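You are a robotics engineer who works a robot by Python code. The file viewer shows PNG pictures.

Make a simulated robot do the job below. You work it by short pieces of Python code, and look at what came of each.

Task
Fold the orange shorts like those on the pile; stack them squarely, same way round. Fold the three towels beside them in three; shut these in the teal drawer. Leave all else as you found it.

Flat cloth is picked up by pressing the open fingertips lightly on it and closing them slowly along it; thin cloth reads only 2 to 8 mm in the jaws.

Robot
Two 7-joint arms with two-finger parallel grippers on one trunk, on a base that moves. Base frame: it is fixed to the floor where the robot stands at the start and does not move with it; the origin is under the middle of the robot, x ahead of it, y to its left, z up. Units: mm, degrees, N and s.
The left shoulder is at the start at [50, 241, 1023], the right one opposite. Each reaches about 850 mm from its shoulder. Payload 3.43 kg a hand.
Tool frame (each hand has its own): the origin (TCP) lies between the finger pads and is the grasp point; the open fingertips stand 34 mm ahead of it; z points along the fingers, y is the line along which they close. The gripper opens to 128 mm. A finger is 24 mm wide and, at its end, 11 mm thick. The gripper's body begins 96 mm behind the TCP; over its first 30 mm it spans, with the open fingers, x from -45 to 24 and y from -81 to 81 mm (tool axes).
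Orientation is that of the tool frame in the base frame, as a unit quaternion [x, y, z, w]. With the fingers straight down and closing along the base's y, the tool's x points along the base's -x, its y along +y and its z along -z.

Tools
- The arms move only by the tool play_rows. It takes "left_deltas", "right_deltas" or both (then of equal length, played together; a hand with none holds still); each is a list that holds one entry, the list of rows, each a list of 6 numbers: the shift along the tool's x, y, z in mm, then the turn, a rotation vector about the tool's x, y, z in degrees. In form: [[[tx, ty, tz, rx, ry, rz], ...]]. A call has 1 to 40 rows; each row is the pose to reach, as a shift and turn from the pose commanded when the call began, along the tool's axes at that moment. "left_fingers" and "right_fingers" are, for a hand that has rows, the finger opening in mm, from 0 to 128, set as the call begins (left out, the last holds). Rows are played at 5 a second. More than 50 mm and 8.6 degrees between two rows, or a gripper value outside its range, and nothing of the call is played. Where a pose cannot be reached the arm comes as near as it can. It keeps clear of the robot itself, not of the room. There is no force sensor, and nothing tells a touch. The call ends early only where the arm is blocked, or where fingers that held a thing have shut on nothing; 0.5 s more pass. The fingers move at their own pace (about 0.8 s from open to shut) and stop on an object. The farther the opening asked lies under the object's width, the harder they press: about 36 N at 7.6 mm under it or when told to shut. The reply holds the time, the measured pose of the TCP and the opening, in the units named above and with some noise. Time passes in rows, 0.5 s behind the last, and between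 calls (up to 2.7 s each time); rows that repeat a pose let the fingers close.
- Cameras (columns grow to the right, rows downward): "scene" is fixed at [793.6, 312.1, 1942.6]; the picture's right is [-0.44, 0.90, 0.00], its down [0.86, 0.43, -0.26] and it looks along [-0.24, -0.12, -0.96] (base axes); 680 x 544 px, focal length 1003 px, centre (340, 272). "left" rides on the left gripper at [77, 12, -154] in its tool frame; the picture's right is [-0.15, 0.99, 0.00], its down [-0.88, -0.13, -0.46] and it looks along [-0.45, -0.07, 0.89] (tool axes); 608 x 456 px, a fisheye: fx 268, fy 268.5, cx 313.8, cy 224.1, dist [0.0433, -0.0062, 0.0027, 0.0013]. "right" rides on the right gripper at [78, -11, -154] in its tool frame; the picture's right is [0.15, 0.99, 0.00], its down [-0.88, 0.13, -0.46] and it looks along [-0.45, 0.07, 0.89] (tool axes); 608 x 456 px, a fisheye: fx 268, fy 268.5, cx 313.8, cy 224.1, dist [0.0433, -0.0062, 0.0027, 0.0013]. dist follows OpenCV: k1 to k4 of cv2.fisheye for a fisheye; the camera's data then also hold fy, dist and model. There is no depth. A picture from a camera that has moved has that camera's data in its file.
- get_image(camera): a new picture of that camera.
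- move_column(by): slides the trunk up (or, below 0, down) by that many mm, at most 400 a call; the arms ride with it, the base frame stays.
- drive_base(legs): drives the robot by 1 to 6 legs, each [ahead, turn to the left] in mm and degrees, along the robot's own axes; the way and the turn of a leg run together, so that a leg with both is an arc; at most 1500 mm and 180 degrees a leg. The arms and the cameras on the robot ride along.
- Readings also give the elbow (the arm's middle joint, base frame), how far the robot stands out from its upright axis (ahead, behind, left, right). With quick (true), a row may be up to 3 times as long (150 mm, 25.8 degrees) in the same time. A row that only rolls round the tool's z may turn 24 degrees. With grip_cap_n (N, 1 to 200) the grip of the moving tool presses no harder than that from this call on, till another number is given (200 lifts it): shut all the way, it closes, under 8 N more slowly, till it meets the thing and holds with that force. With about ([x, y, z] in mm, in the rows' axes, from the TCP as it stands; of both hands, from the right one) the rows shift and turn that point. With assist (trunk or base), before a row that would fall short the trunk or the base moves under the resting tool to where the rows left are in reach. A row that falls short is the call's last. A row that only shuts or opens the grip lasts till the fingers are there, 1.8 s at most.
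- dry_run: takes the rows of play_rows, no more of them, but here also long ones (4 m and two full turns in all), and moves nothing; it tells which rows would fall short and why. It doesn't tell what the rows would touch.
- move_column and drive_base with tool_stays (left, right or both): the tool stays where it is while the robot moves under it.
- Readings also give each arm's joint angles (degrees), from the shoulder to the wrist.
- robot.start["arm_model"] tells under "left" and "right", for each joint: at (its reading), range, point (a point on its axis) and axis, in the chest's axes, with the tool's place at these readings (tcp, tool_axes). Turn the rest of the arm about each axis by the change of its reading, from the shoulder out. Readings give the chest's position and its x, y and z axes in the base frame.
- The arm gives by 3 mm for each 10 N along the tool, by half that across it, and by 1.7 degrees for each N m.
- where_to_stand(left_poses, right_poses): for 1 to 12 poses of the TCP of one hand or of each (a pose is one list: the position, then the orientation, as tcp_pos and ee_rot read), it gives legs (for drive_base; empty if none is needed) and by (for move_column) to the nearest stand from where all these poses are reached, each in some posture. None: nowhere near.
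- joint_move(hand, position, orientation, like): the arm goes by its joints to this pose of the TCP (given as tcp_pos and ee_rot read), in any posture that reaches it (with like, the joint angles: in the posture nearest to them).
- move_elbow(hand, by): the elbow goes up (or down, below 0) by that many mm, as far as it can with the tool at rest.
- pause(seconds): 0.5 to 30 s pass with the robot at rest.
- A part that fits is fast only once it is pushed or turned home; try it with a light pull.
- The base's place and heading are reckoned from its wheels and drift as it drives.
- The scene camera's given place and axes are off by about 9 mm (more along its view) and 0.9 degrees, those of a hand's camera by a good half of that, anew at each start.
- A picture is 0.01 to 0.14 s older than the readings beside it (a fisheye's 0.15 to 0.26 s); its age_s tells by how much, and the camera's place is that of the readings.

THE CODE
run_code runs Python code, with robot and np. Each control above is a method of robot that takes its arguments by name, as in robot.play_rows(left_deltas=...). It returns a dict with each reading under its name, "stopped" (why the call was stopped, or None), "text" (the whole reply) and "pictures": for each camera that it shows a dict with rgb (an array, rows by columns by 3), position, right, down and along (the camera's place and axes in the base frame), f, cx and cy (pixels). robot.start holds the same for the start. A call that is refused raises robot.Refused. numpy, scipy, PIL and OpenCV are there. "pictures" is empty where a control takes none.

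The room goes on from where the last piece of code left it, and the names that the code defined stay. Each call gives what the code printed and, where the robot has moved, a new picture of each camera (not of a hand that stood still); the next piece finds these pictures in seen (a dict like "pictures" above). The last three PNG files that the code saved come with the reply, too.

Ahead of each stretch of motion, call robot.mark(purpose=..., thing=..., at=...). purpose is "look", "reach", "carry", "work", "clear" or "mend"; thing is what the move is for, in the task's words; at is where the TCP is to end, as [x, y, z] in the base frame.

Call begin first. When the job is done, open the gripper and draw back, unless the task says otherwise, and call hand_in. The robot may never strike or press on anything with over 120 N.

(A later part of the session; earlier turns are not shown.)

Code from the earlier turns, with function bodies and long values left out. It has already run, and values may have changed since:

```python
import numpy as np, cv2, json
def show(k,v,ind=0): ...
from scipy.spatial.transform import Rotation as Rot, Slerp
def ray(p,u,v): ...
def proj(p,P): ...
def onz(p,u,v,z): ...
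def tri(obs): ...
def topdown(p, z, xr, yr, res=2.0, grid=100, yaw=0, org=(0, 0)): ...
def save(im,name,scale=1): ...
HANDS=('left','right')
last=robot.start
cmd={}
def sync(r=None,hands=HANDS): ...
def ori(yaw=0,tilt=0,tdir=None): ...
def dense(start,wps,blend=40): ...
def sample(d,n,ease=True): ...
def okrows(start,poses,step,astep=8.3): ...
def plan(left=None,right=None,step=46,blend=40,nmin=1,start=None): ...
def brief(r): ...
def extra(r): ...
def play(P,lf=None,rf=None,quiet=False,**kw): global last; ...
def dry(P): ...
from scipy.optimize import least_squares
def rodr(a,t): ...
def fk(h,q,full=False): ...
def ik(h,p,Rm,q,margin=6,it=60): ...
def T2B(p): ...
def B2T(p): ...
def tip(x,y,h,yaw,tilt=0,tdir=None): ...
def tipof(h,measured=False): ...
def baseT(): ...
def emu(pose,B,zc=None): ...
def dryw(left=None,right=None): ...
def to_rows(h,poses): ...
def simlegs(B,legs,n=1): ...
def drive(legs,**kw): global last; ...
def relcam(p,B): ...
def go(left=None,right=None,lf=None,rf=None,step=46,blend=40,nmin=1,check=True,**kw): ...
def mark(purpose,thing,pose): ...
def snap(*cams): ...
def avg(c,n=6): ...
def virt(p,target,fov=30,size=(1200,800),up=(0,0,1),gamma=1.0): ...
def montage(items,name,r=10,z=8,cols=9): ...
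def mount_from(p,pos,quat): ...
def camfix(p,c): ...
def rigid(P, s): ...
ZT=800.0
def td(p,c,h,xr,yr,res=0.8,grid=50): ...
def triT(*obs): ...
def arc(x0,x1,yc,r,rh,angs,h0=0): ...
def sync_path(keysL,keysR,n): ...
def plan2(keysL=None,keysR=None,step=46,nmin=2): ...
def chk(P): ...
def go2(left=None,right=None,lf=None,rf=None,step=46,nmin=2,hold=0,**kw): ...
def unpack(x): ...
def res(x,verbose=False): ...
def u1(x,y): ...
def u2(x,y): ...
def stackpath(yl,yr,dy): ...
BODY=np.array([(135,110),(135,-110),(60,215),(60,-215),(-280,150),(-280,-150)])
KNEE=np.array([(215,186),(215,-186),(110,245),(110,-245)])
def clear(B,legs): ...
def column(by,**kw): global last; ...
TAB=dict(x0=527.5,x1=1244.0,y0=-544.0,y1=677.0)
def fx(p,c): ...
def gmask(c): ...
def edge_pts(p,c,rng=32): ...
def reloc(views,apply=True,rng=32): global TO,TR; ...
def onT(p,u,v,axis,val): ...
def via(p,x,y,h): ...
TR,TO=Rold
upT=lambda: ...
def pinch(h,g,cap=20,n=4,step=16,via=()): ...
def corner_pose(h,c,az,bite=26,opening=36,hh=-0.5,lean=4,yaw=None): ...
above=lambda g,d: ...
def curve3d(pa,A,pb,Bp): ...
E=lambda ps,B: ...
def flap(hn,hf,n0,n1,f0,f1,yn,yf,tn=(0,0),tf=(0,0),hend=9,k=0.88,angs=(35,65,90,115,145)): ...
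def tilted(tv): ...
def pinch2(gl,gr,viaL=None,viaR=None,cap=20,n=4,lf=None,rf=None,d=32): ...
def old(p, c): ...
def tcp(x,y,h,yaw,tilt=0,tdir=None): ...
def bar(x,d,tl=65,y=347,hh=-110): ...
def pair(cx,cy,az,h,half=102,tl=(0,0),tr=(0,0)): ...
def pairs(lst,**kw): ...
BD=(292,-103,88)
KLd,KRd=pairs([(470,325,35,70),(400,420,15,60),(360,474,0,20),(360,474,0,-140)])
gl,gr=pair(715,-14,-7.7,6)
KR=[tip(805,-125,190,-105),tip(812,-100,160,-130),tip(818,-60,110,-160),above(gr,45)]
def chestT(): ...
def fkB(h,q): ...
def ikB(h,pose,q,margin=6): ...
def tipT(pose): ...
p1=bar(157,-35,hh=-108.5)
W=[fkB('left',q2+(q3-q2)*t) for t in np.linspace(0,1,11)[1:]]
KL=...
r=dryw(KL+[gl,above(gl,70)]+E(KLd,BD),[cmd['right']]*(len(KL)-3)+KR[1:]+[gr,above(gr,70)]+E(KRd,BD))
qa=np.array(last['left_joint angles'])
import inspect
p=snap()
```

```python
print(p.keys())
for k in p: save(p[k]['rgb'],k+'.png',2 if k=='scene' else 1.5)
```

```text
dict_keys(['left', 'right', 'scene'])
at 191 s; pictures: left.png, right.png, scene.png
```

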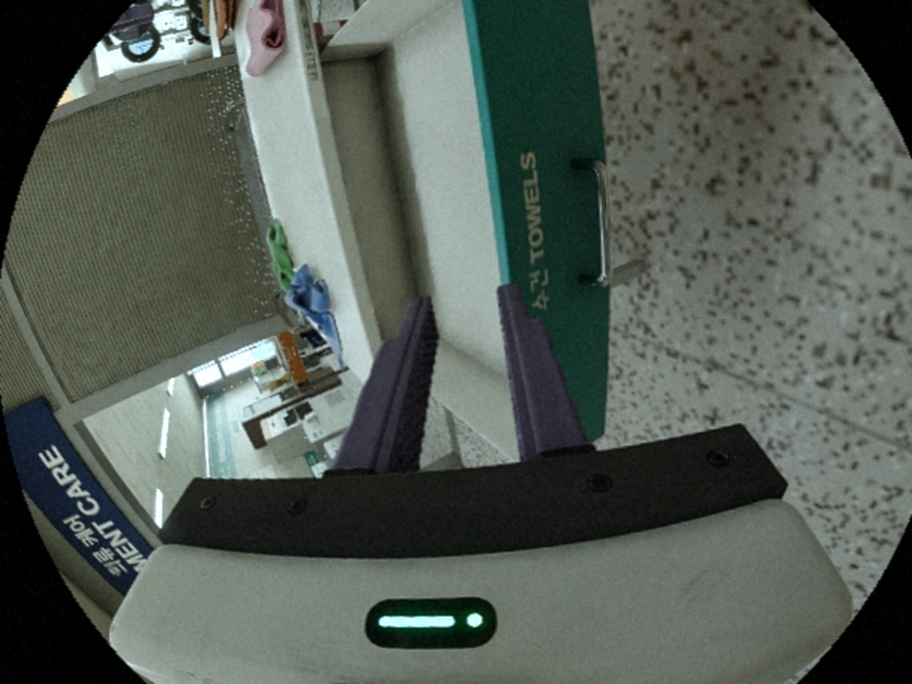

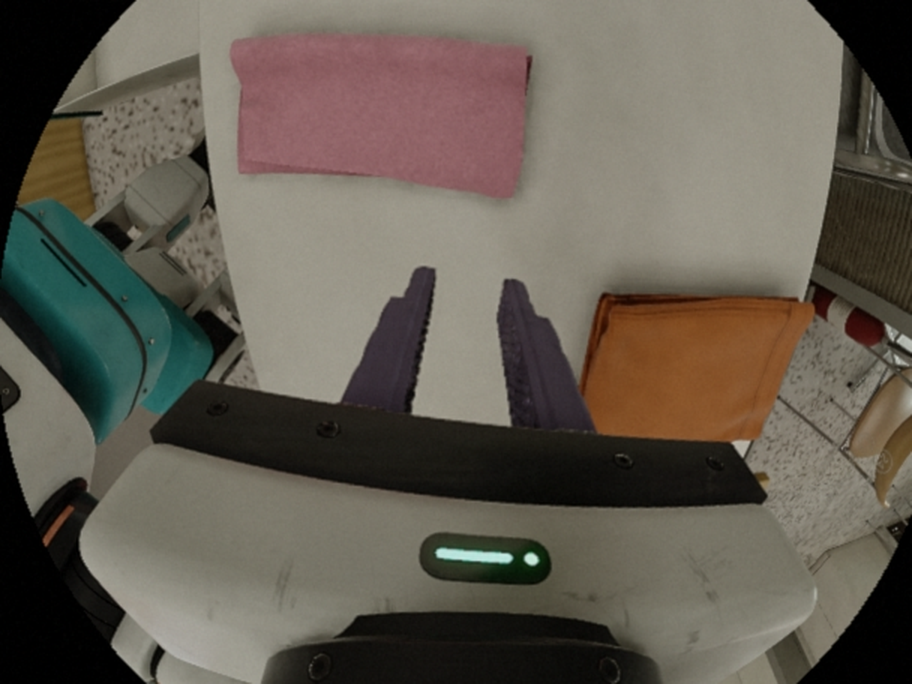

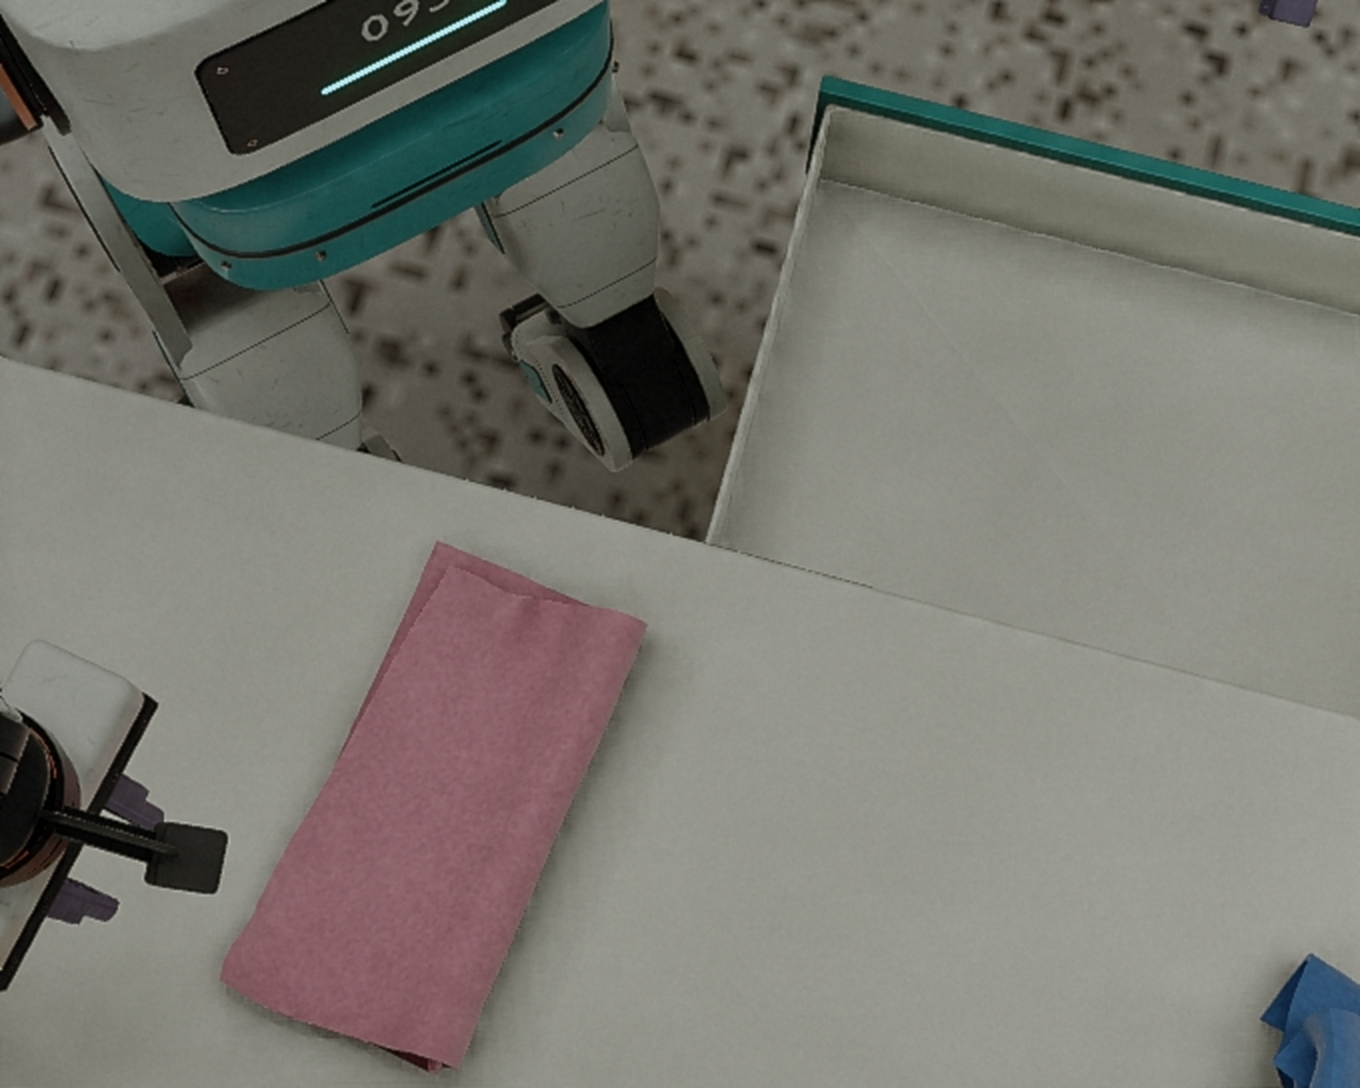

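```python
q0=np.array(last['left_joint angles']); qn=np.array([120,15,-105,102,-67,75,20.])
print([ (j['range']) for j in robot.start['arm_model']['left']['joints']] if 'joints' in robot.start['arm_model']['left'] else robot.start['arm_model']['left'])
for tgt in [(560,60,150,172),(560,60,200,172),(520,100,200,172),(500,120,230,172),(480,150,250,172),(560,60,250,172),(450,200,250,160)]:
    g=tip(*tgt); q,e=ikB('left',g,qn)
    tr=np.array([tipT(fkB('left',q0+(q-q0)*f)) for f in np.linspace(0,1,11)])
    print(tgt,q.round(0),e); print(tr.round(0).T)
```

```text
{'at': [145.96, 51.07, -116.39, 109.31, -52.68, 97.9, -127.14], 'range': [[-66.0, 170.0], [-23.0, 147.0], [-147.0, 147.0], [2.0, 144.0], [-164.0, 164.0], [-115.0, 115.0], [-172.0, 172.0]], 'point': [[50.0, 176.8, 0.0], [50.0, 241.2, 0.0], [82.7, 313.5, 48.4], [174.2, 471.0, 168.0], [243.4, 406.3, 193.3], [365.7, 245.5, 221.4], [365.7, 245.4, 166.4]], 'axis': [[0.0, -1.0, 0.0], [-0.8287, 0.0, 0.5597], [-0.3517, -0.7779, -0.5207], [0.5488, 0.2793, -0.7879], [-0.5994, 0.7884, -0.1381], [0.7961, 0.6052, -0.0005], [0.0, 0.0008, 1.0]], 'slides': [False, False, False, False, False, False, False], 'tcp': [365.7, 245.3, -14.6], 'tool_axes': [[-1.0, -0.0018, 0.0], [-0.0018, 1.0, -0.0008], [0.0, -0.0008, -1.0]]}
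(560, 60, 150, 172) [ 123.   12. -103.   99.  -59.   81.   28.] 0.020019228032229667
[[126. 186. 258. 347. 448. 546. 625. 666. 664. 624. 560.]
 [354. 418. 464. 486. 475. 430. 353. 260. 168.  98.  60.]
 [ 54.  21.  -3. -17. -15.   4.  37.  74. 105. 128. 150.]]
(560, 60, 200, 172) [ 127.   12. -100.   94.  -54.   87.   25.] 0.2715548259147504
[[126. 185. 255. 343. 443. 544. 626. 670. 668. 627. 560.]
 [354. 426. 480. 508. 503. 460. 383. 286. 188. 109.  60.]
 [ 54.  24.   3.  -7.  -1.  23.  63. 107. 146. 174. 200.]]
(520, 100, 200, 172) [ 128.   22. -101.  102.  -55.   87.   23.] 0.25413163118018994
[[126. 182. 248. 329. 421. 515. 590. 630. 627. 586. 520.]
 [354. 424. 477. 505. 501. 462. 391. 302. 213. 142. 100.]
 [ 54.  28.  10.   2.   6.  28.  63. 104. 140. 170. 200.]]
(500, 120, 230, 172) [ 131.   26. -100.  101.  -53.   92.   20.] 0.007718770412527706
[[126. 180. 241. 317. 405. 496. 570. 610. 608. 567. 500.]
 [354. 429. 486. 518. 518. 483. 416. 328. 239. 166. 120.]
 [ 54.  31.  16.  10.  15.  38.  75. 119. 160. 195. 230.]]
(480, 150, 250, 172) [ 132.   31. -100.  100.  -52.   96.   15.] 0.01822593398327861
[[126. 176. 231. 300. 382. 469. 542. 583. 584. 546. 480.]
 [354. 432. 494. 530. 534. 504. 443. 360. 273. 200. 150.]
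 [ 54.  32.  19.  13.  17.  38.  75. 121. 166. 208. 250.]]
(560, 60, 250, 172) [131.  11. -97.  88. -50.  93.  23.] 0.013249106303204626
[[126. 183. 251. 336. 437. 540. 625. 672. 672. 630. 560.]
 [354. 434. 497. 531. 531. 491. 415. 314. 208. 120.  60.]
 [ 54.  26.   8.   0.   9.  38.  84. 137. 184. 220. 250.]]
(450, 200, 250, 160) [ 132.   39. -101.  101.  -56.  100.   -3.] 0.12633449914323575
[[126. 169. 216. 274. 345. 423. 492. 535. 541. 509. 450.]
 [354. 434. 498. 537. 547. 525. 473. 400. 321. 251. 200.]
 [ 54.  34.  21.  12.  13.  28.  59. 103. 151. 199. 250.]]
at 191 s; pictures: none, as the robot has not moved
```

```python
g=tip(570,55,190,172); q,e=ikB('left',g,qn); print(q.round(0),e)
mark('reach','pink towel',g)
try:
    r=robot.joint_move(hand='left',position=[float(v) for v in g[0]],orientation=[float(v) for v in g[1].as_quat()],like=[float(v) for v in q])
    last=r; sync(r,['left']); print(r['text'])
except robot.Refused as e: print('refused',e)
```

```text
[ 126.   10. -100.   93.  -55.   86.   26.] 0.2291763350887254
t: 195.1
left_tcp_pos: [526.1, 164.4, 1024.2]
left_ee_rot: [0.999, 0.039, -0.002, -0.001]
left_opening: 31.9
left_joint angles: [124.4, 10.1, -98.6, 92.8, -56.3, 87.2, 26.5]
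left_elbow: [242.0, 261.0, 1265.0]
right_tcp_pos: [791.7, 34.3, 1034.1]
right_ee_rot: [0.69, 0.724, -0.001, -0.001]
right_opening: 33.5
right_joint angles: [126.7, 59.3, -103.8, 103.1, -67.7, 103.3, 8.5]
right_elbow: [831.0, -254.0, 1194.0]
trunk travel left (down, up): [-264.0, 137.0]
robot x, y, heading: [306.4, -143.3, 57.1]
stands out: [490.0, 280.0, 330.0, 560.0]
chest position: [308.0, -146.2, 1093.0]
chest axes: [[0.5425, 0.84, 0.0], [-0.84, 0.5425, -0.0002], [-0.0001, 0.0001, 1.0]]
at 195 s; pictures: scene, left
```

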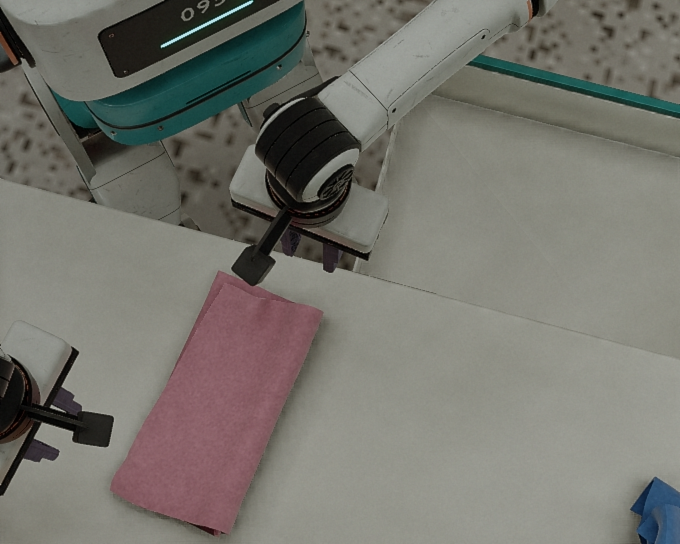

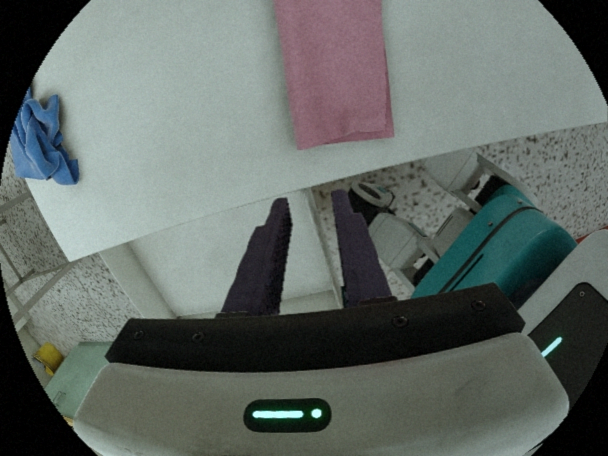

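```python
pl=avg('left',4); pr=avg('right',4); ps=avg('scene',4)
save(td(pl,'left',10,(520,900),(-160,160),0.5,50),'a.png'); save(td(pr,'right',10,(520,900),(-160,160),0.5,50),'b.png')
gl,gr=pair(715,-14,-7.7,6)
KR=[tip(812,-100,160,-130),tip(818,-60,110,-160),above(gr,45)]
KL=[tip(585,35,150,172),tip(600,18,105,172),above(gl,45)]
dryw(KL+[gl,above(gl,70)],KR+[gr,above(gr,70)])
BD=(292,-103,88)
KLd,KRd=pairs([(470,325,35,70),(400,420,15,60),(360,474,0,20),(360,474,0,-140)])
print(clear(baseT(),[(0,43.4),(95,0)]))
# arms ride along: pose after the drive equals the pose now relative to the robot
dryw([gl,above(gl,70)]+E(KLd,BD),[gr,above(gr,70)]+E(KRd,BD))
```

```text
every row is in reach
(array([ 292.1, -103.2,   88. ]), 512, 225)
every row is in reach
at 195 s; pictures: scene, a.png, b.png
```

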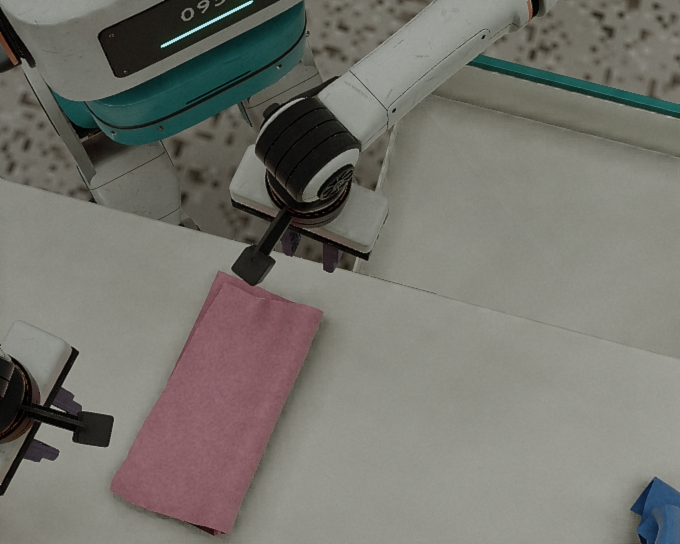

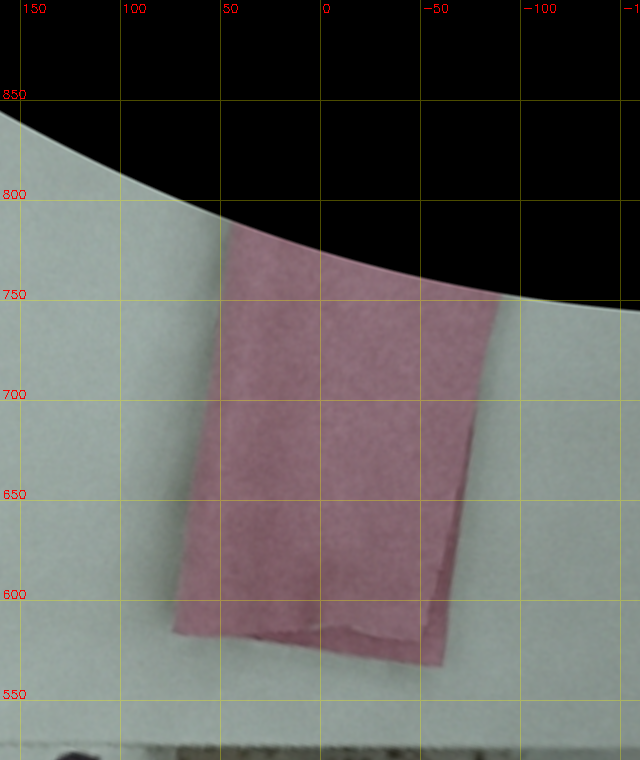

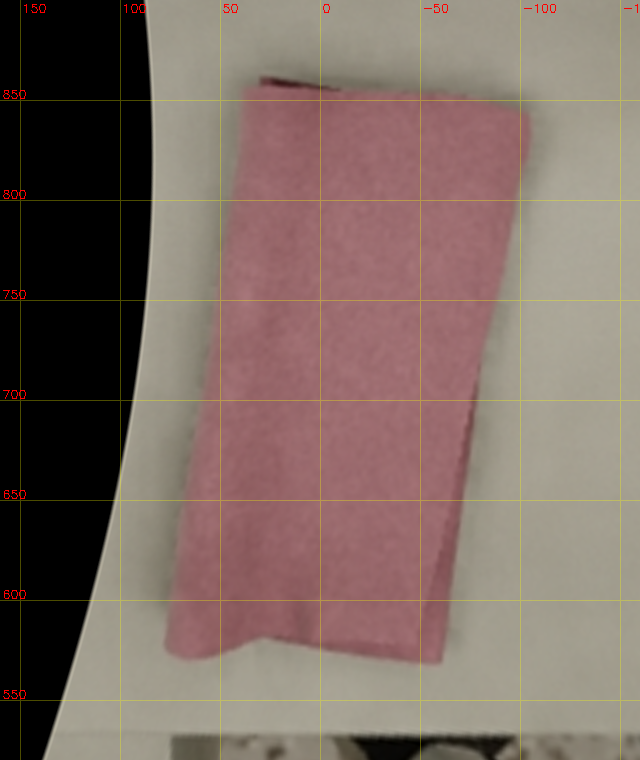

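```python
gl,gr=pair(714,-13,-7.7,5)
mark('reach','pink towel',gl)
P=plan2([tip(585,35,150,172),tip(600,18,105,172),above(gl,40)],[tip(812,-100,160,-130),tip(818,-60,110,-160),above(gr,40)],44)
print(len(P['left']))
go2([tip(585,35,150,172),tip(600,18,105,172),above(gl,40)],[tip(812,-100,160,-130),tip(818,-60,110,-160),above(gr,40)],lf=58,rf=58,step=44,quiet=True)
go2([gl],[gr],step=16,quiet=True)
print('press err',[np.array(last[h+'_tcp_pos'])-cmd[h][0] for h in HANDS])
```

```text
13
  >> left joints allow a turn about the tool's z of: [210.0, -150.0]
  >> right joints allow a turn about the tool's z of: [80.0, -270.0]
  >> left joints allow a turn about the tool's z of: [210.0, -140.0]
  >> right joints allow a turn about the tool's z of: [80.0, -270.0]
press err [array([ 0.9, -0.3,  5.3]), array([-0.2, -0.1,  5.3])]
at 199 s; pictures: scene, right, left
```

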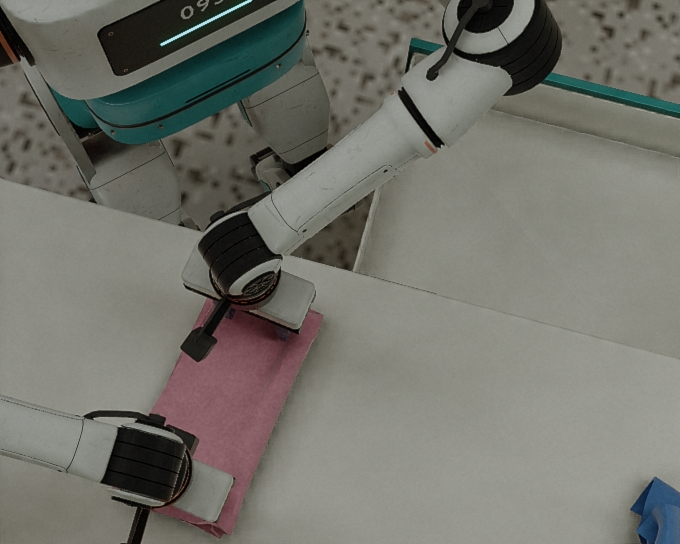

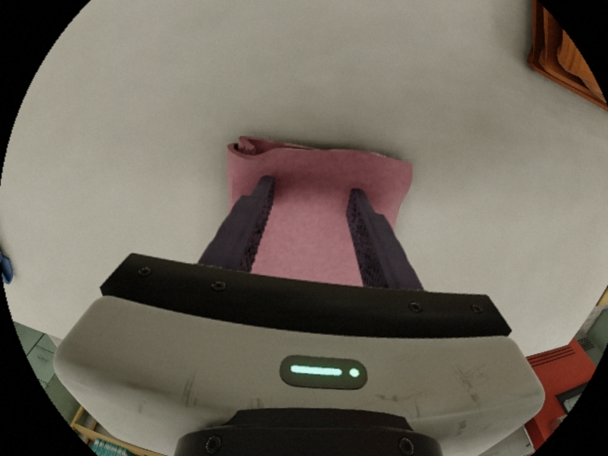

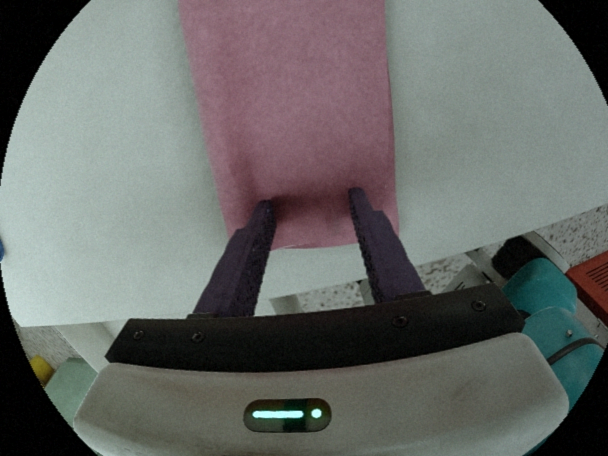

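```python
gl,gr=pair(714,-13,-7.7,7)
r=play({'left':[gl]*5,'right':[gr]*5},lf=0,rf=0,grip_cap_n=22)
print('press err',[np.array(last[h+'_tcp_pos'])-cmd[h][0] for h in HANDS])
```

```text
>> left joints allow a turn about the tool's z of: [210.0, -140.0]
  >> right joints allow a turn about the tool's z of: [80.0, -270.0]
t=200.8 stopped=None base=[306.4, -143.3, 57.1] chest=[307.4, -146.8, 1092.8]
  left: [581.2, 120.9, 844.7] err=[1.3 0.1 3.7] ang=0.5 open=21.1 q=[108.9, -4.7, -111.4, 90.6, -69.9, 67.7, 35.5] elb=[329.0, 249.0, 1186.0]
  right: [783.2, 139.4, 844.8] err=[0.  1.6 3.8] ang=0.4 open=22.4 q=[108.1, 42.6, -118.1, 93.2, -77.2, 73.9, 97.6] elb=[829.0, -148.0, 1158.0]
press err [array([1.3, 0.1, 3.7]), array([0. , 1.6, 3.8])]
at 201 s; pictures: scene, right, left
```

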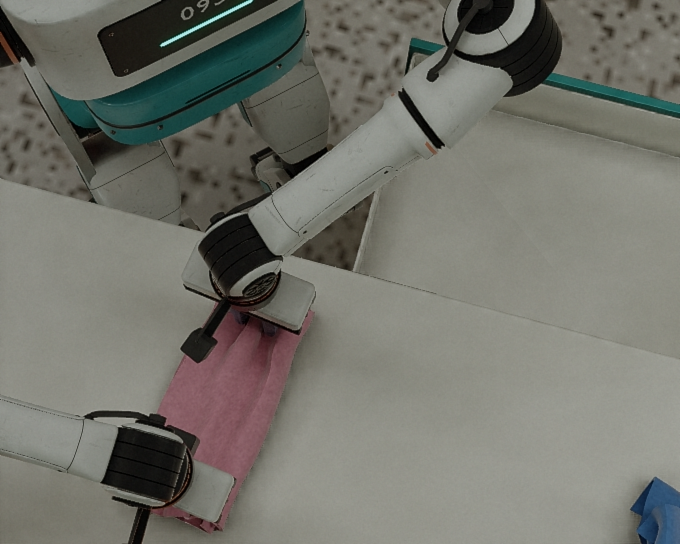

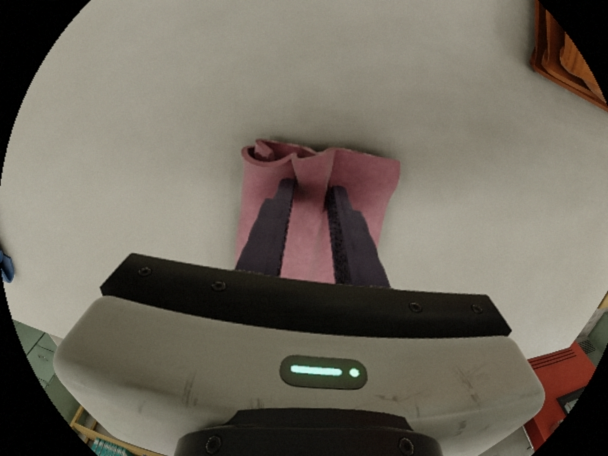

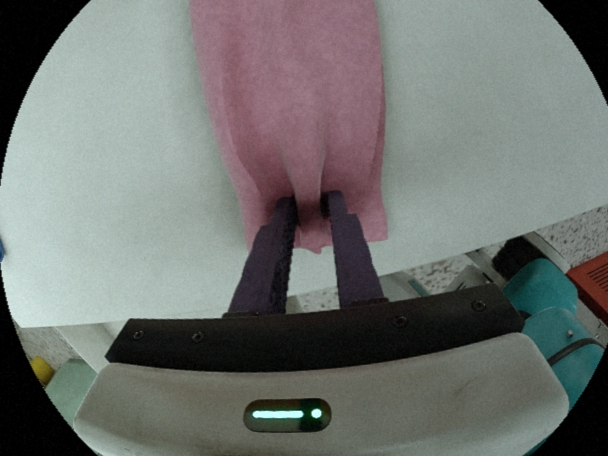

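```python
mark('carry','pink towel',KLd[-1])
a,b=pair(714,-13,-7.7,7); c,d=pair(714,-13,-7.7,14); e,f=pair(714,-13,-7.7,40); g,h_=pair(714,-13,-7.7,85)
r=play({'left':[a,c,e,g],'right':[b,d,f,h_]},lf=0,rf=0,grip_cap_n=60)
```

```text
>> left joints allow a turn about the tool's z of: [210.0, -150.0]
  >> right joints allow a turn about the tool's z of: [80.0, -270.0]
t=202.1 stopped=None base=[306.4, -143.3, 57.1] chest=[308.3, -146.2, 1092.7]
  left: [580.6, 120.9, 919.9] err=[0.7 0.1 0.9] ang=0.4 open=8.5 q=[115.2, -2.4, -104.5, 89.7, -63.9, 75.6, 33.3] elb=[313.0, 246.0, 1220.0]
  right: [783.5, 137.9, 919.0] err=[ 0.3  0.1 -0. ] ang=0.3 open=8.5 q=[114.8, 43.2, -114.0, 92.5, -72.4, 83.1, 96.6] elb=[824.0, -158.0, 1185.0]
at 202 s; pictures: scene, right, left
```

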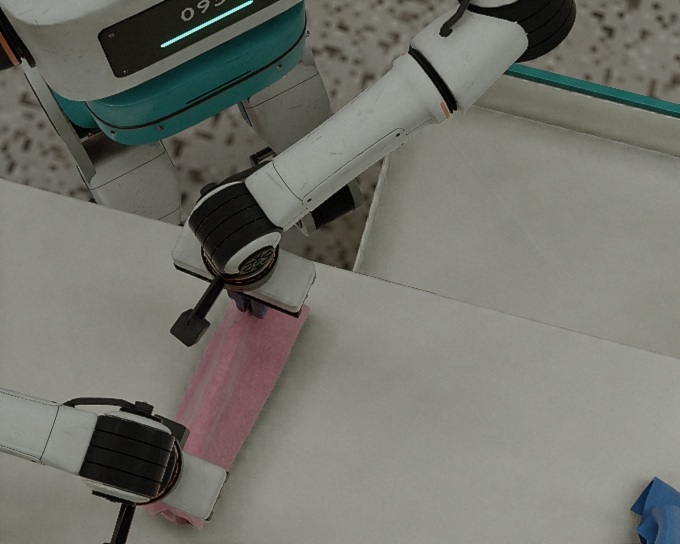

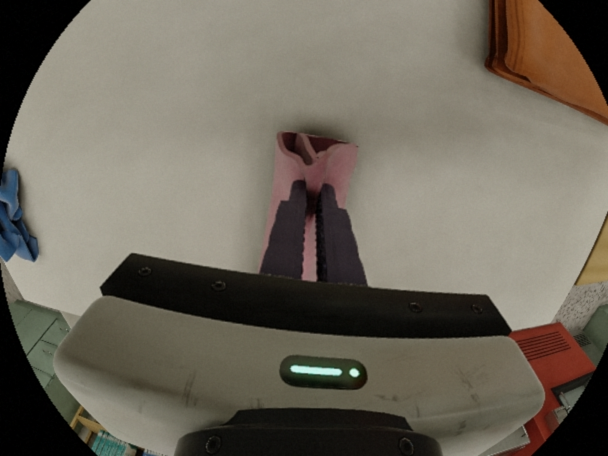

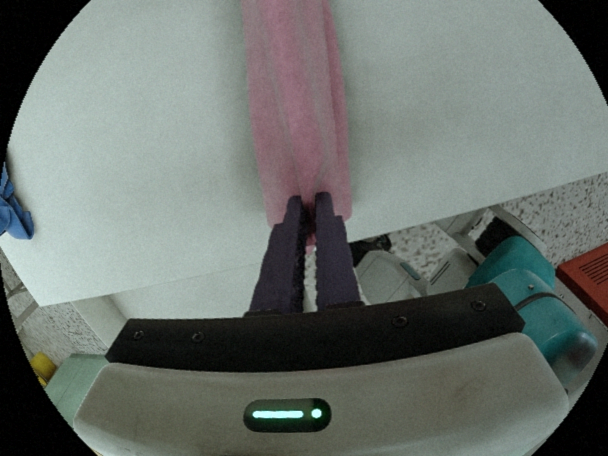

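```python
pl=avg('left',5); pr=avg('right',5); ps=avg('scene',5)
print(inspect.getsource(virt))
save(virt(pr,[850,-32,50],fov=35,size=(1000,800),up=(1,0,0),gamma=0.8),'a.png')
save(virt(pl,[660,-5,50],fov=70,size=(1000,900),up=(1,0,0),gamma=0.8),'b.png')
save(ps['rgb'][260:544,100:360],'c.png',3.5)
```

```text
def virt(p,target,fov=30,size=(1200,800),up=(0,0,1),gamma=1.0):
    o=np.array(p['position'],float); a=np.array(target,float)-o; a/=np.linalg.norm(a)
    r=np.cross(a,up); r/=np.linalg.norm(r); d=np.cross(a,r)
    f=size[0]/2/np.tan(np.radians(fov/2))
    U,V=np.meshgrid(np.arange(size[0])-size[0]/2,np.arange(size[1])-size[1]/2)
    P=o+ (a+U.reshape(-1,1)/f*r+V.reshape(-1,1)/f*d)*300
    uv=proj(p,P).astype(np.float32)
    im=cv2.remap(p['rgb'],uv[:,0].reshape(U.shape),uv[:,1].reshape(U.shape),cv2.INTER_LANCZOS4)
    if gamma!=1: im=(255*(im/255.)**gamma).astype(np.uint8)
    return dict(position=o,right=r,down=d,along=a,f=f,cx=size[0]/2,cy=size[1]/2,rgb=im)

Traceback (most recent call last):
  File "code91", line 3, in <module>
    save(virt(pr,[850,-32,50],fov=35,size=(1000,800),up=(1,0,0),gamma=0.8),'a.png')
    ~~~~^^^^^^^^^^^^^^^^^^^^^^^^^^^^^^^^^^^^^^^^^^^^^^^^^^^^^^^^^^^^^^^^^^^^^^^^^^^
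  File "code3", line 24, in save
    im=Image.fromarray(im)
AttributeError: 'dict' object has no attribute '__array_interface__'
at 203 s; pictures: none, as the robot has not moved
```

```python
def vw(p,c,x,y,h,fov=40,size=(1000,800),up=(1,0,0),gamma=0.8):
    return virt(fx(p,c),T2B([x,y,ZT+h]),fov=fov,size=size,up=TR.apply(up),gamma=gamma)
save(vw(pr,'right',850,-32,55,35)['rgb'],'a.png')
save(vw(pl,'left',660,-5,50,70,(1000,900))['rgb'],'b.png')
save(ps['rgb'][260:544,100:360],'c.png',3.5)
```

```text
at 203 s; pictures: a.png, b.png, c.png
```

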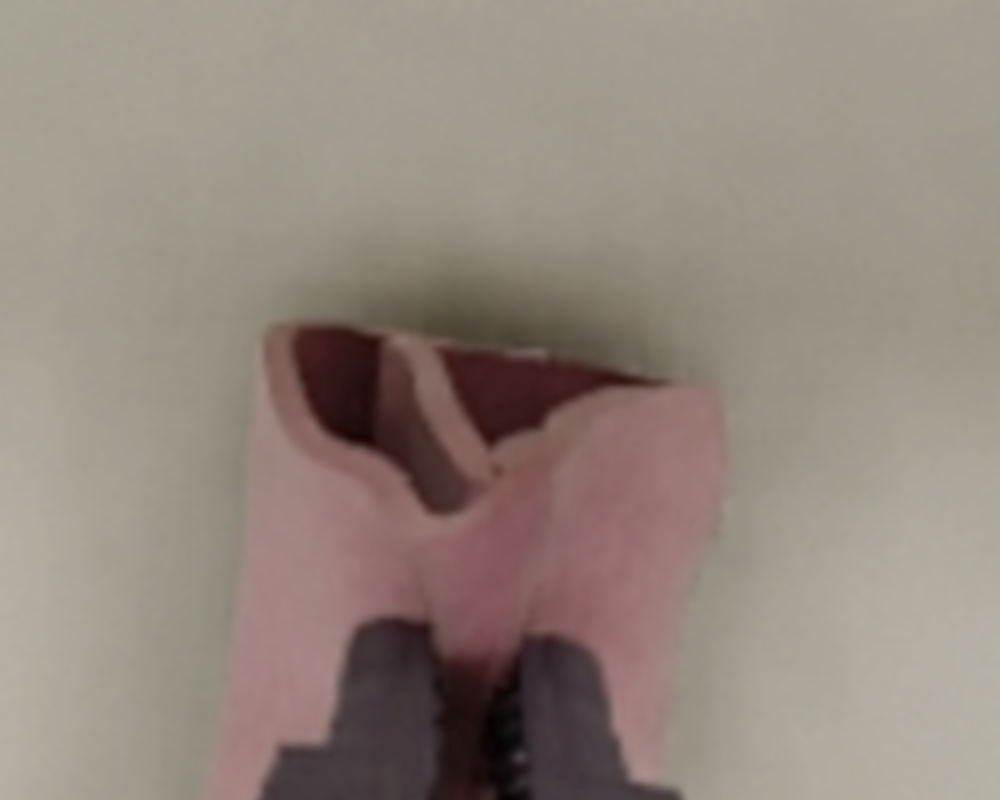

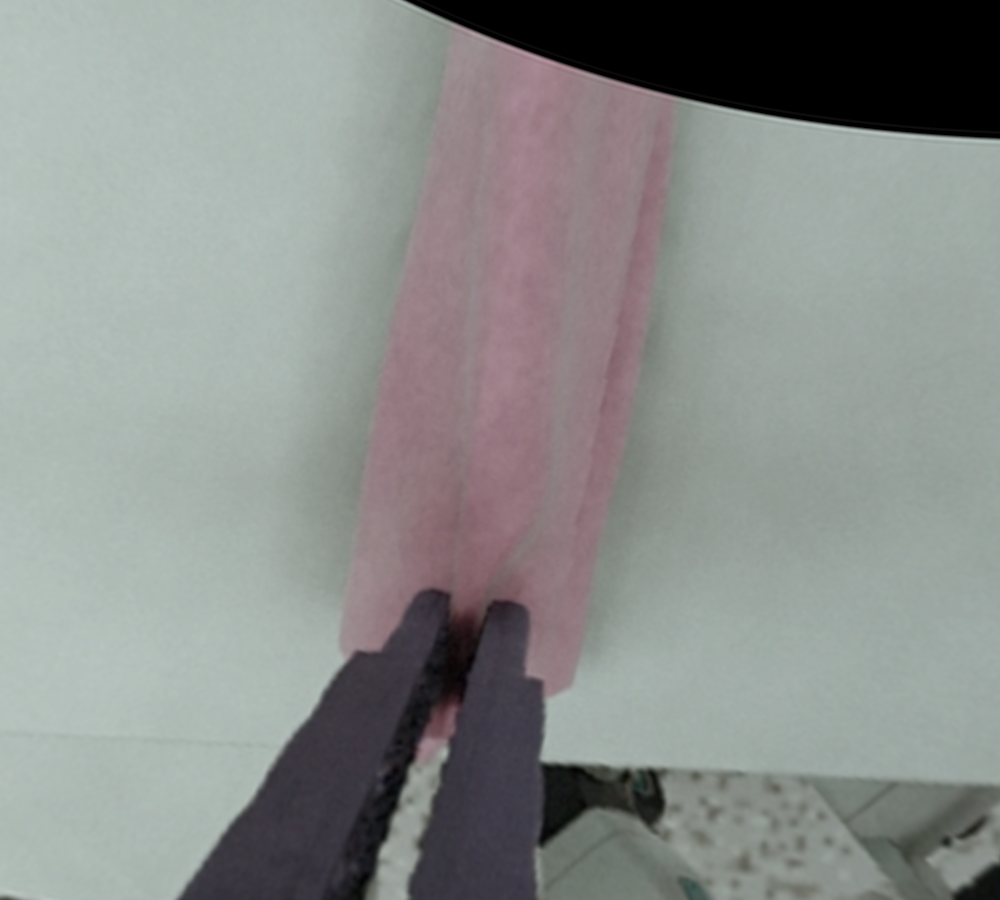

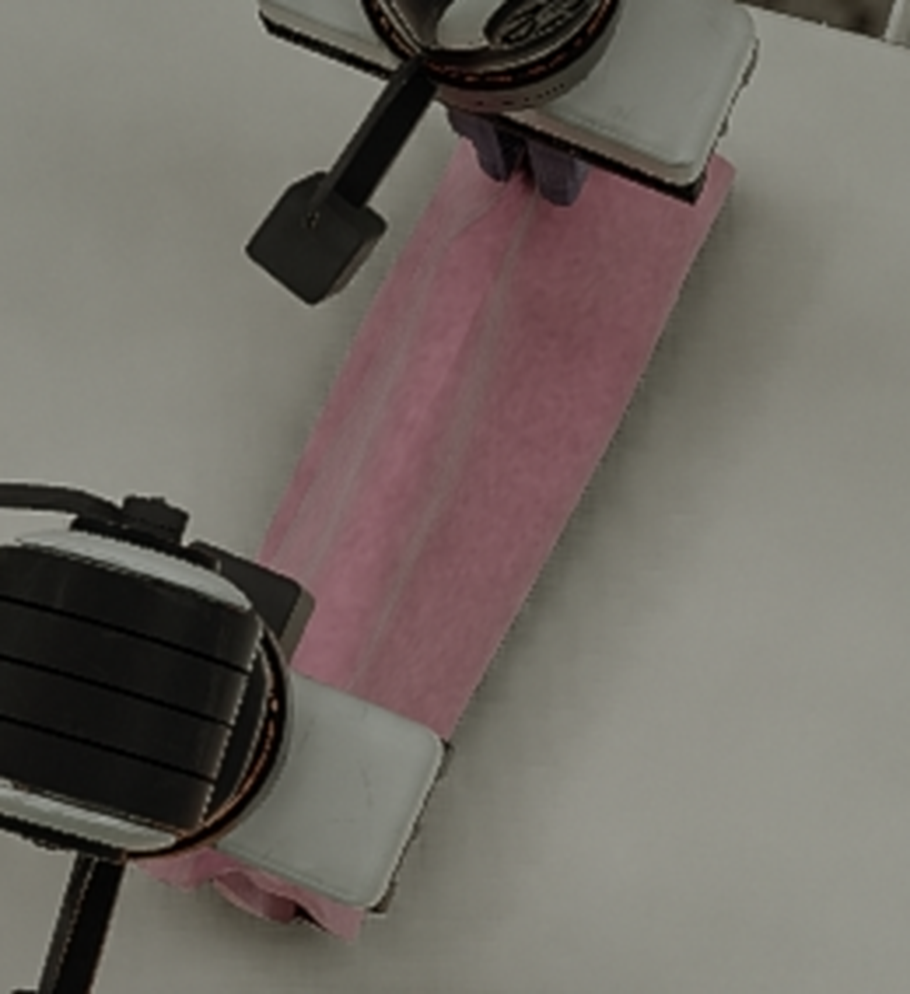

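```python
print(BODY.round(0).tolist()); print(KNEE.round(0).tolist())
for fy in (60,75,95):
  for yy in (474,):
    B=simlegs(baseT(),[(0,43.4),(fy,0)])[-1]
    KLd,KRd=pairs([(420,400,15,120),(362,yy,0,60),(362,yy,0,-138)])
    print(fy,yy,np.round(B)); dryw(E(KLd,B),E(KRd,B))
```

```text
[[135, 110], [135, -110], [60, 215], [60, -215], [-280, 150], [-280, -150]]
[[215, 186], [215, -186], [110, 245], [110, -245]]
60 474 [ 291. -138.   88.]
left hand would fall short: row 3 (row 3: the arm is stretched; short by 8.0 mm and 0.0 degrees; the last pose is in reach with the trunk moved by -50.0 mm; with assist the robot looks for a place from which the rows are in reach)
75 474 [ 291. -123.   88.]
every row is in reach
95 474 [ 292. -103.   88.]
every row is in reach
at 203 s; pictures: scene
```

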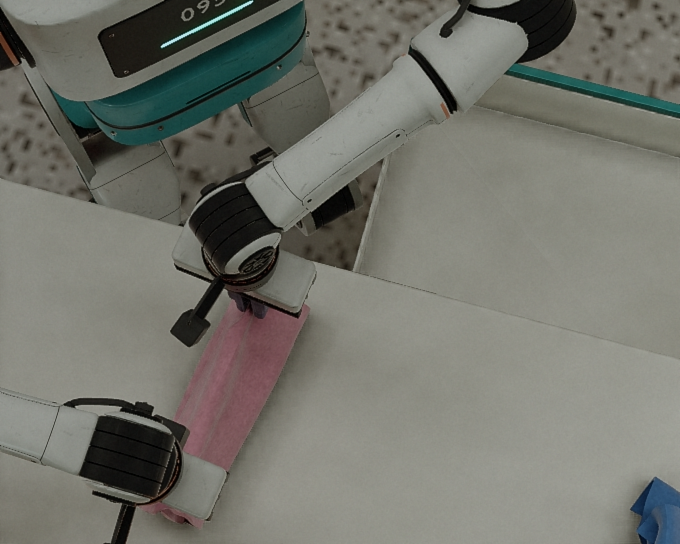

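```python
g,h_=pair(714,-13,-7.7,135)
go2([g],[h_],quiet=True)
r=drive([(0,43.4),(85,0)])
p=snap(); reloc([('left',p['left']),('right',p['right'])],rng=25); print(baseT(),tipof('left'),tipof('right'))
```

```text
>> left joints allow a turn about the tool's z of: [210.0, -160.0]
  >> right joints allow a turn about the tool's z of: [80.0, -270.0]
t=207.6 stopped=None base=[294.9, -61.0, 102.0] chest=[290.5, -63.4, 1092.1]
  left: [295.4, 317.6, 969.2] err=[0. 0. 0.] ang=0.0 open=8.1 q=[119.1, -1.7, -100.4, 87.0, -60.1, 81.3, 31.6] elb=[16.0, 208.0, 1239.0]
  right: [427.4, 472.9, 969.1] err=[0. 0. 0.] ang=0.0 open=8.2 q=[119.9, 42.1, -112.9, 89.7, -68.2, 88.5, 95.1] elb=[662.0, 285.0, 1206.0]
baseT [ 295.4 -115.3   89.5]
reloc [-85.36 241.45  13.13] change [-66.94 253.73   0.65] {'x0': (72, -0.0), 'x1': (0, 0.0), 'y0': (0, 0.0), 'y1': (0, 0.0)}
[ 301.6 -380.9   88.9] [388.2 -12.3 135.2] [551.9 108.9 135.1]
at 208 s; pictures: scene, right, left
```

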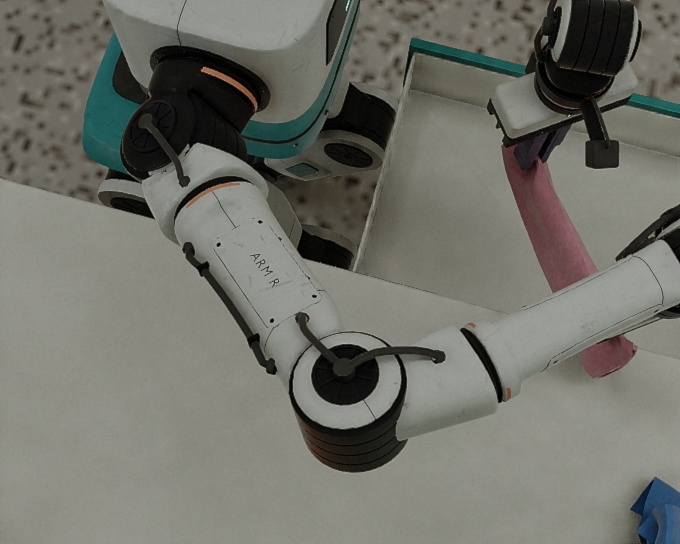

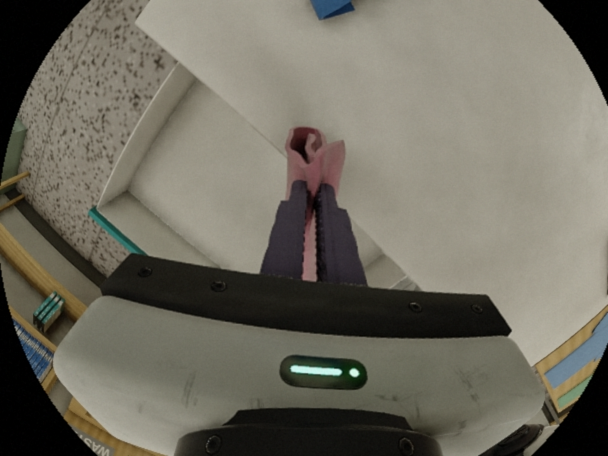

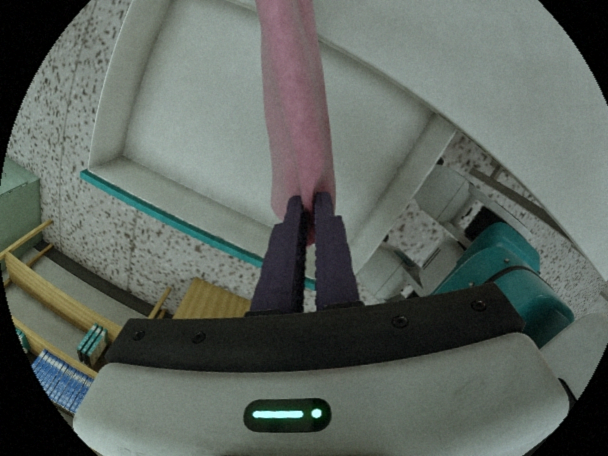

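```python
TR=Rot.from_euler('z',12.48,degrees=True); TO=np.array([-18.42,-12.28,0])
def reloc(views,apply=True,rng=32):
    global TR,TO
    pts=[e for c,p in views for e in edge_pts(p,c,rng)]
    ax=np.array([0 if n[0]=='x' else 1 for n,_,_ in pts]); val=np.array([TAB[n] for n,_,_ in pts]); P=np.array([p for _,p,_ in pts]); w=np.minimum([e[2] for e in pts],0.6)/0.6
    bx,by,_=last['robot x, y, heading']; b0=B2T([bx,by,0])[:2]
    v0=np.r_[TO[:2],np.degrees(TR.as_rotvec()[2])]
    def f(v):
        Q=Rot.from_euler('z',v[2],degrees=True).inv().apply(P-[v[0],v[1],0]); return Q[np.arange(len(Q)),ax]-val
    def F(v):
        b=Rot.from_euler('z',v[2],degrees=True).inv().apply([bx-v[0],by-v[1],0])[:2]
        return np.r_[f(v)*w,(b-b0)*0.15,(v[2]-v0[2])*0.5]
    s=least_squares(F,v0,loss='soft_l1',f_scale=2); s=least_squares(F,s.x,loss='cauchy',f_scale=2); r=f(s.x)
    with np.printoptions(precision=2):
        print('reloc',s.x,'change',s.x-v0,{n:(int(sum(e[0]==n for e in pts)),round(float(np.median([x for x,e in zip(r,pts) if e[0]==n] or [0])),1)) for n in TAB})
    if apply: TO=np.r_[s.x[:2],0]; TR=Rot.from_euler('z',s.x[2],degrees=True)
pl=avg('left',4); pr=avg('right',4)
reloc([('left',pl),('right',pr)],rng=25); print(baseT(),tipof('left'),tipof('right'))
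save(td(pl,'left',-52,(130,700),(0,720),0.8,50),'a.png'); save(td(pr,'right',0,(130,800),(0,740),0.8,50),'b.png'); save(td(pr,'right',-52,(130,700),(0,720),0.8,50),'c.png')
```

```text
reloc [-24.97 -17.16  13.11] change [-6.55 -4.88  0.63] {'x0': (72, -0.1), 'x1': (0, 0.0), 'y0': (0, 0.0), 'y1': (0, 0.0)}
[ 301.6 -115.3   88.9] [388.1 253.4 135.2] [551.8 374.6 135.1]
at 210 s; pictures: a.png, b.png, c.png
```

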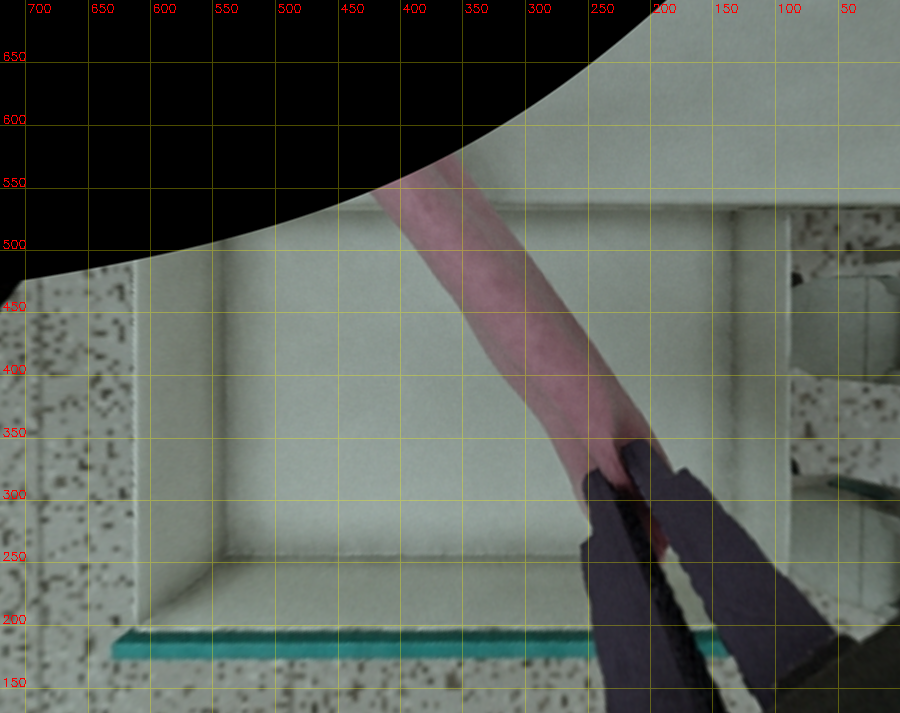

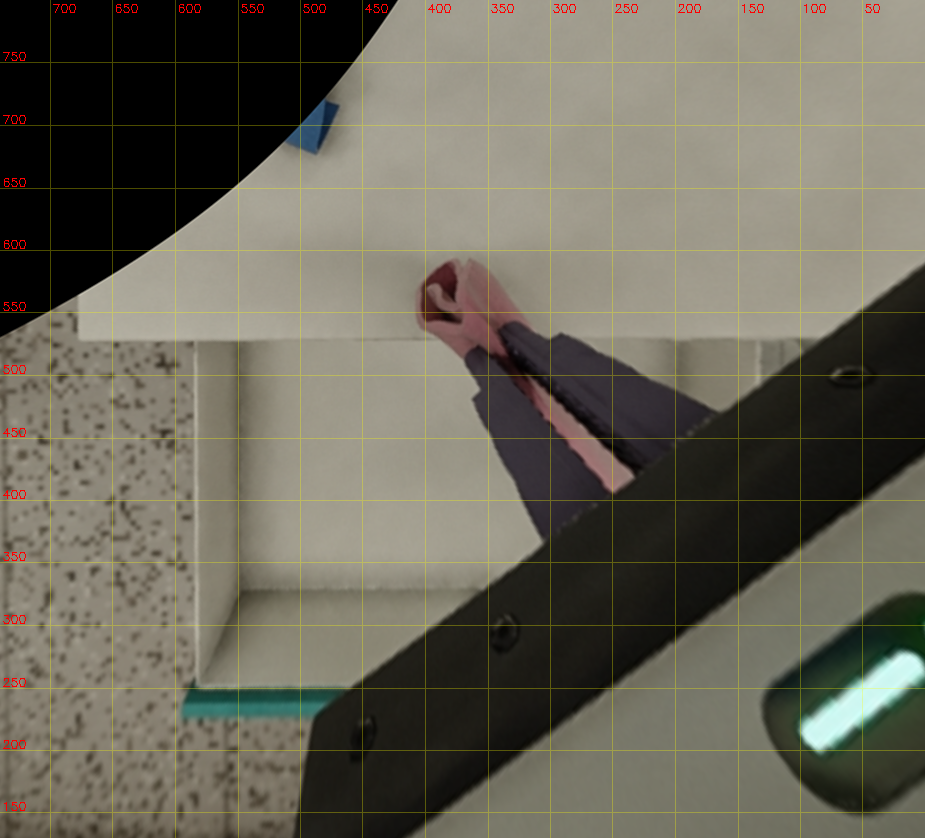

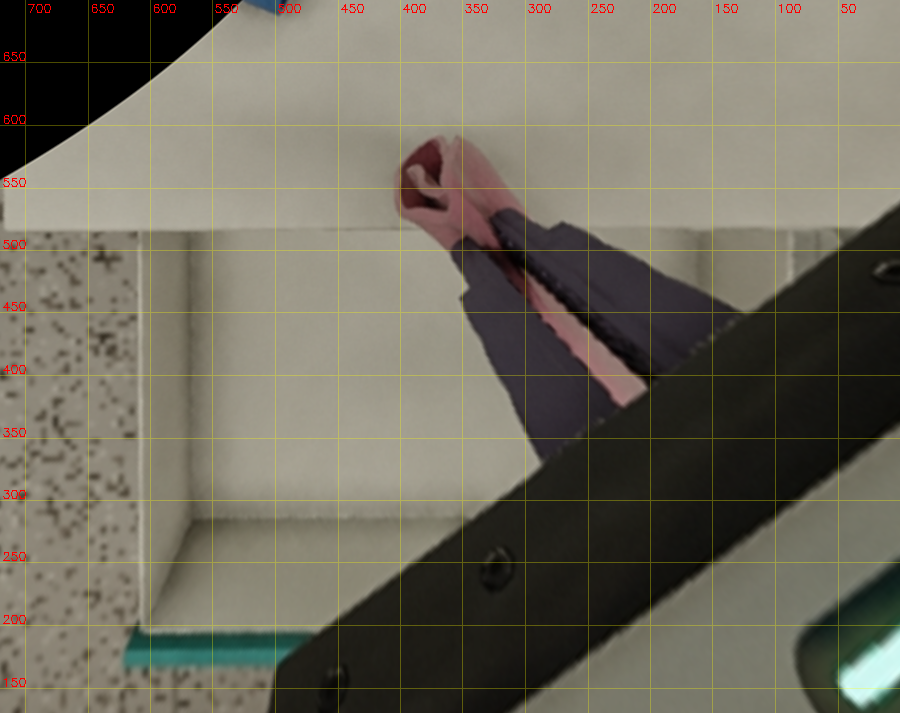

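```python
KL,KR=pairs([(410,400,16,132),(360,466,0,110),(358,470,0,30),(358,470,0,-40)])
mark('carry','pink towel',pair(358,470,0,-138)[0])
go2(KL,KR,quiet=True)
KL,KR=pairs([(358,470,0,-105)])
go2(KL,KR,step=22)
```

```text
>> left joints allow a turn about the tool's z of: [120.0, -220.0]
  >> right joints allow a turn about the tool's z of: [50.0, -300.0]
  >> left joints allow a turn about the tool's z of: [120.0, -220.0]
  >> right joints allow a turn about the tool's z of: [50.0, -290.0]
t=214.6 stopped=None base=[294.8, -60.6, 102.0] chest=[290.4, -63.1, 1093.3]
  left: [118.4, 498.8, 728.5] err=[ 0.7  0.1 -0.5] ang=0.3 open=8.1 q=[84.1, 0.9, -110.2, 43.3, -79.3, 71.8, -47.1] elb=[-6.0, 240.0, 1054.0]
  right: [316.0, 545.0, 729.5] err=[-0.4  0.   0.5] ang=0.0 open=8.1 q=[89.2, 14.1, -118.7, 53.8, -72.6, 66.6, 125.1] elb=[510.0, 346.0, 1080.0]
at 215 s; pictures: scene, right, left
```

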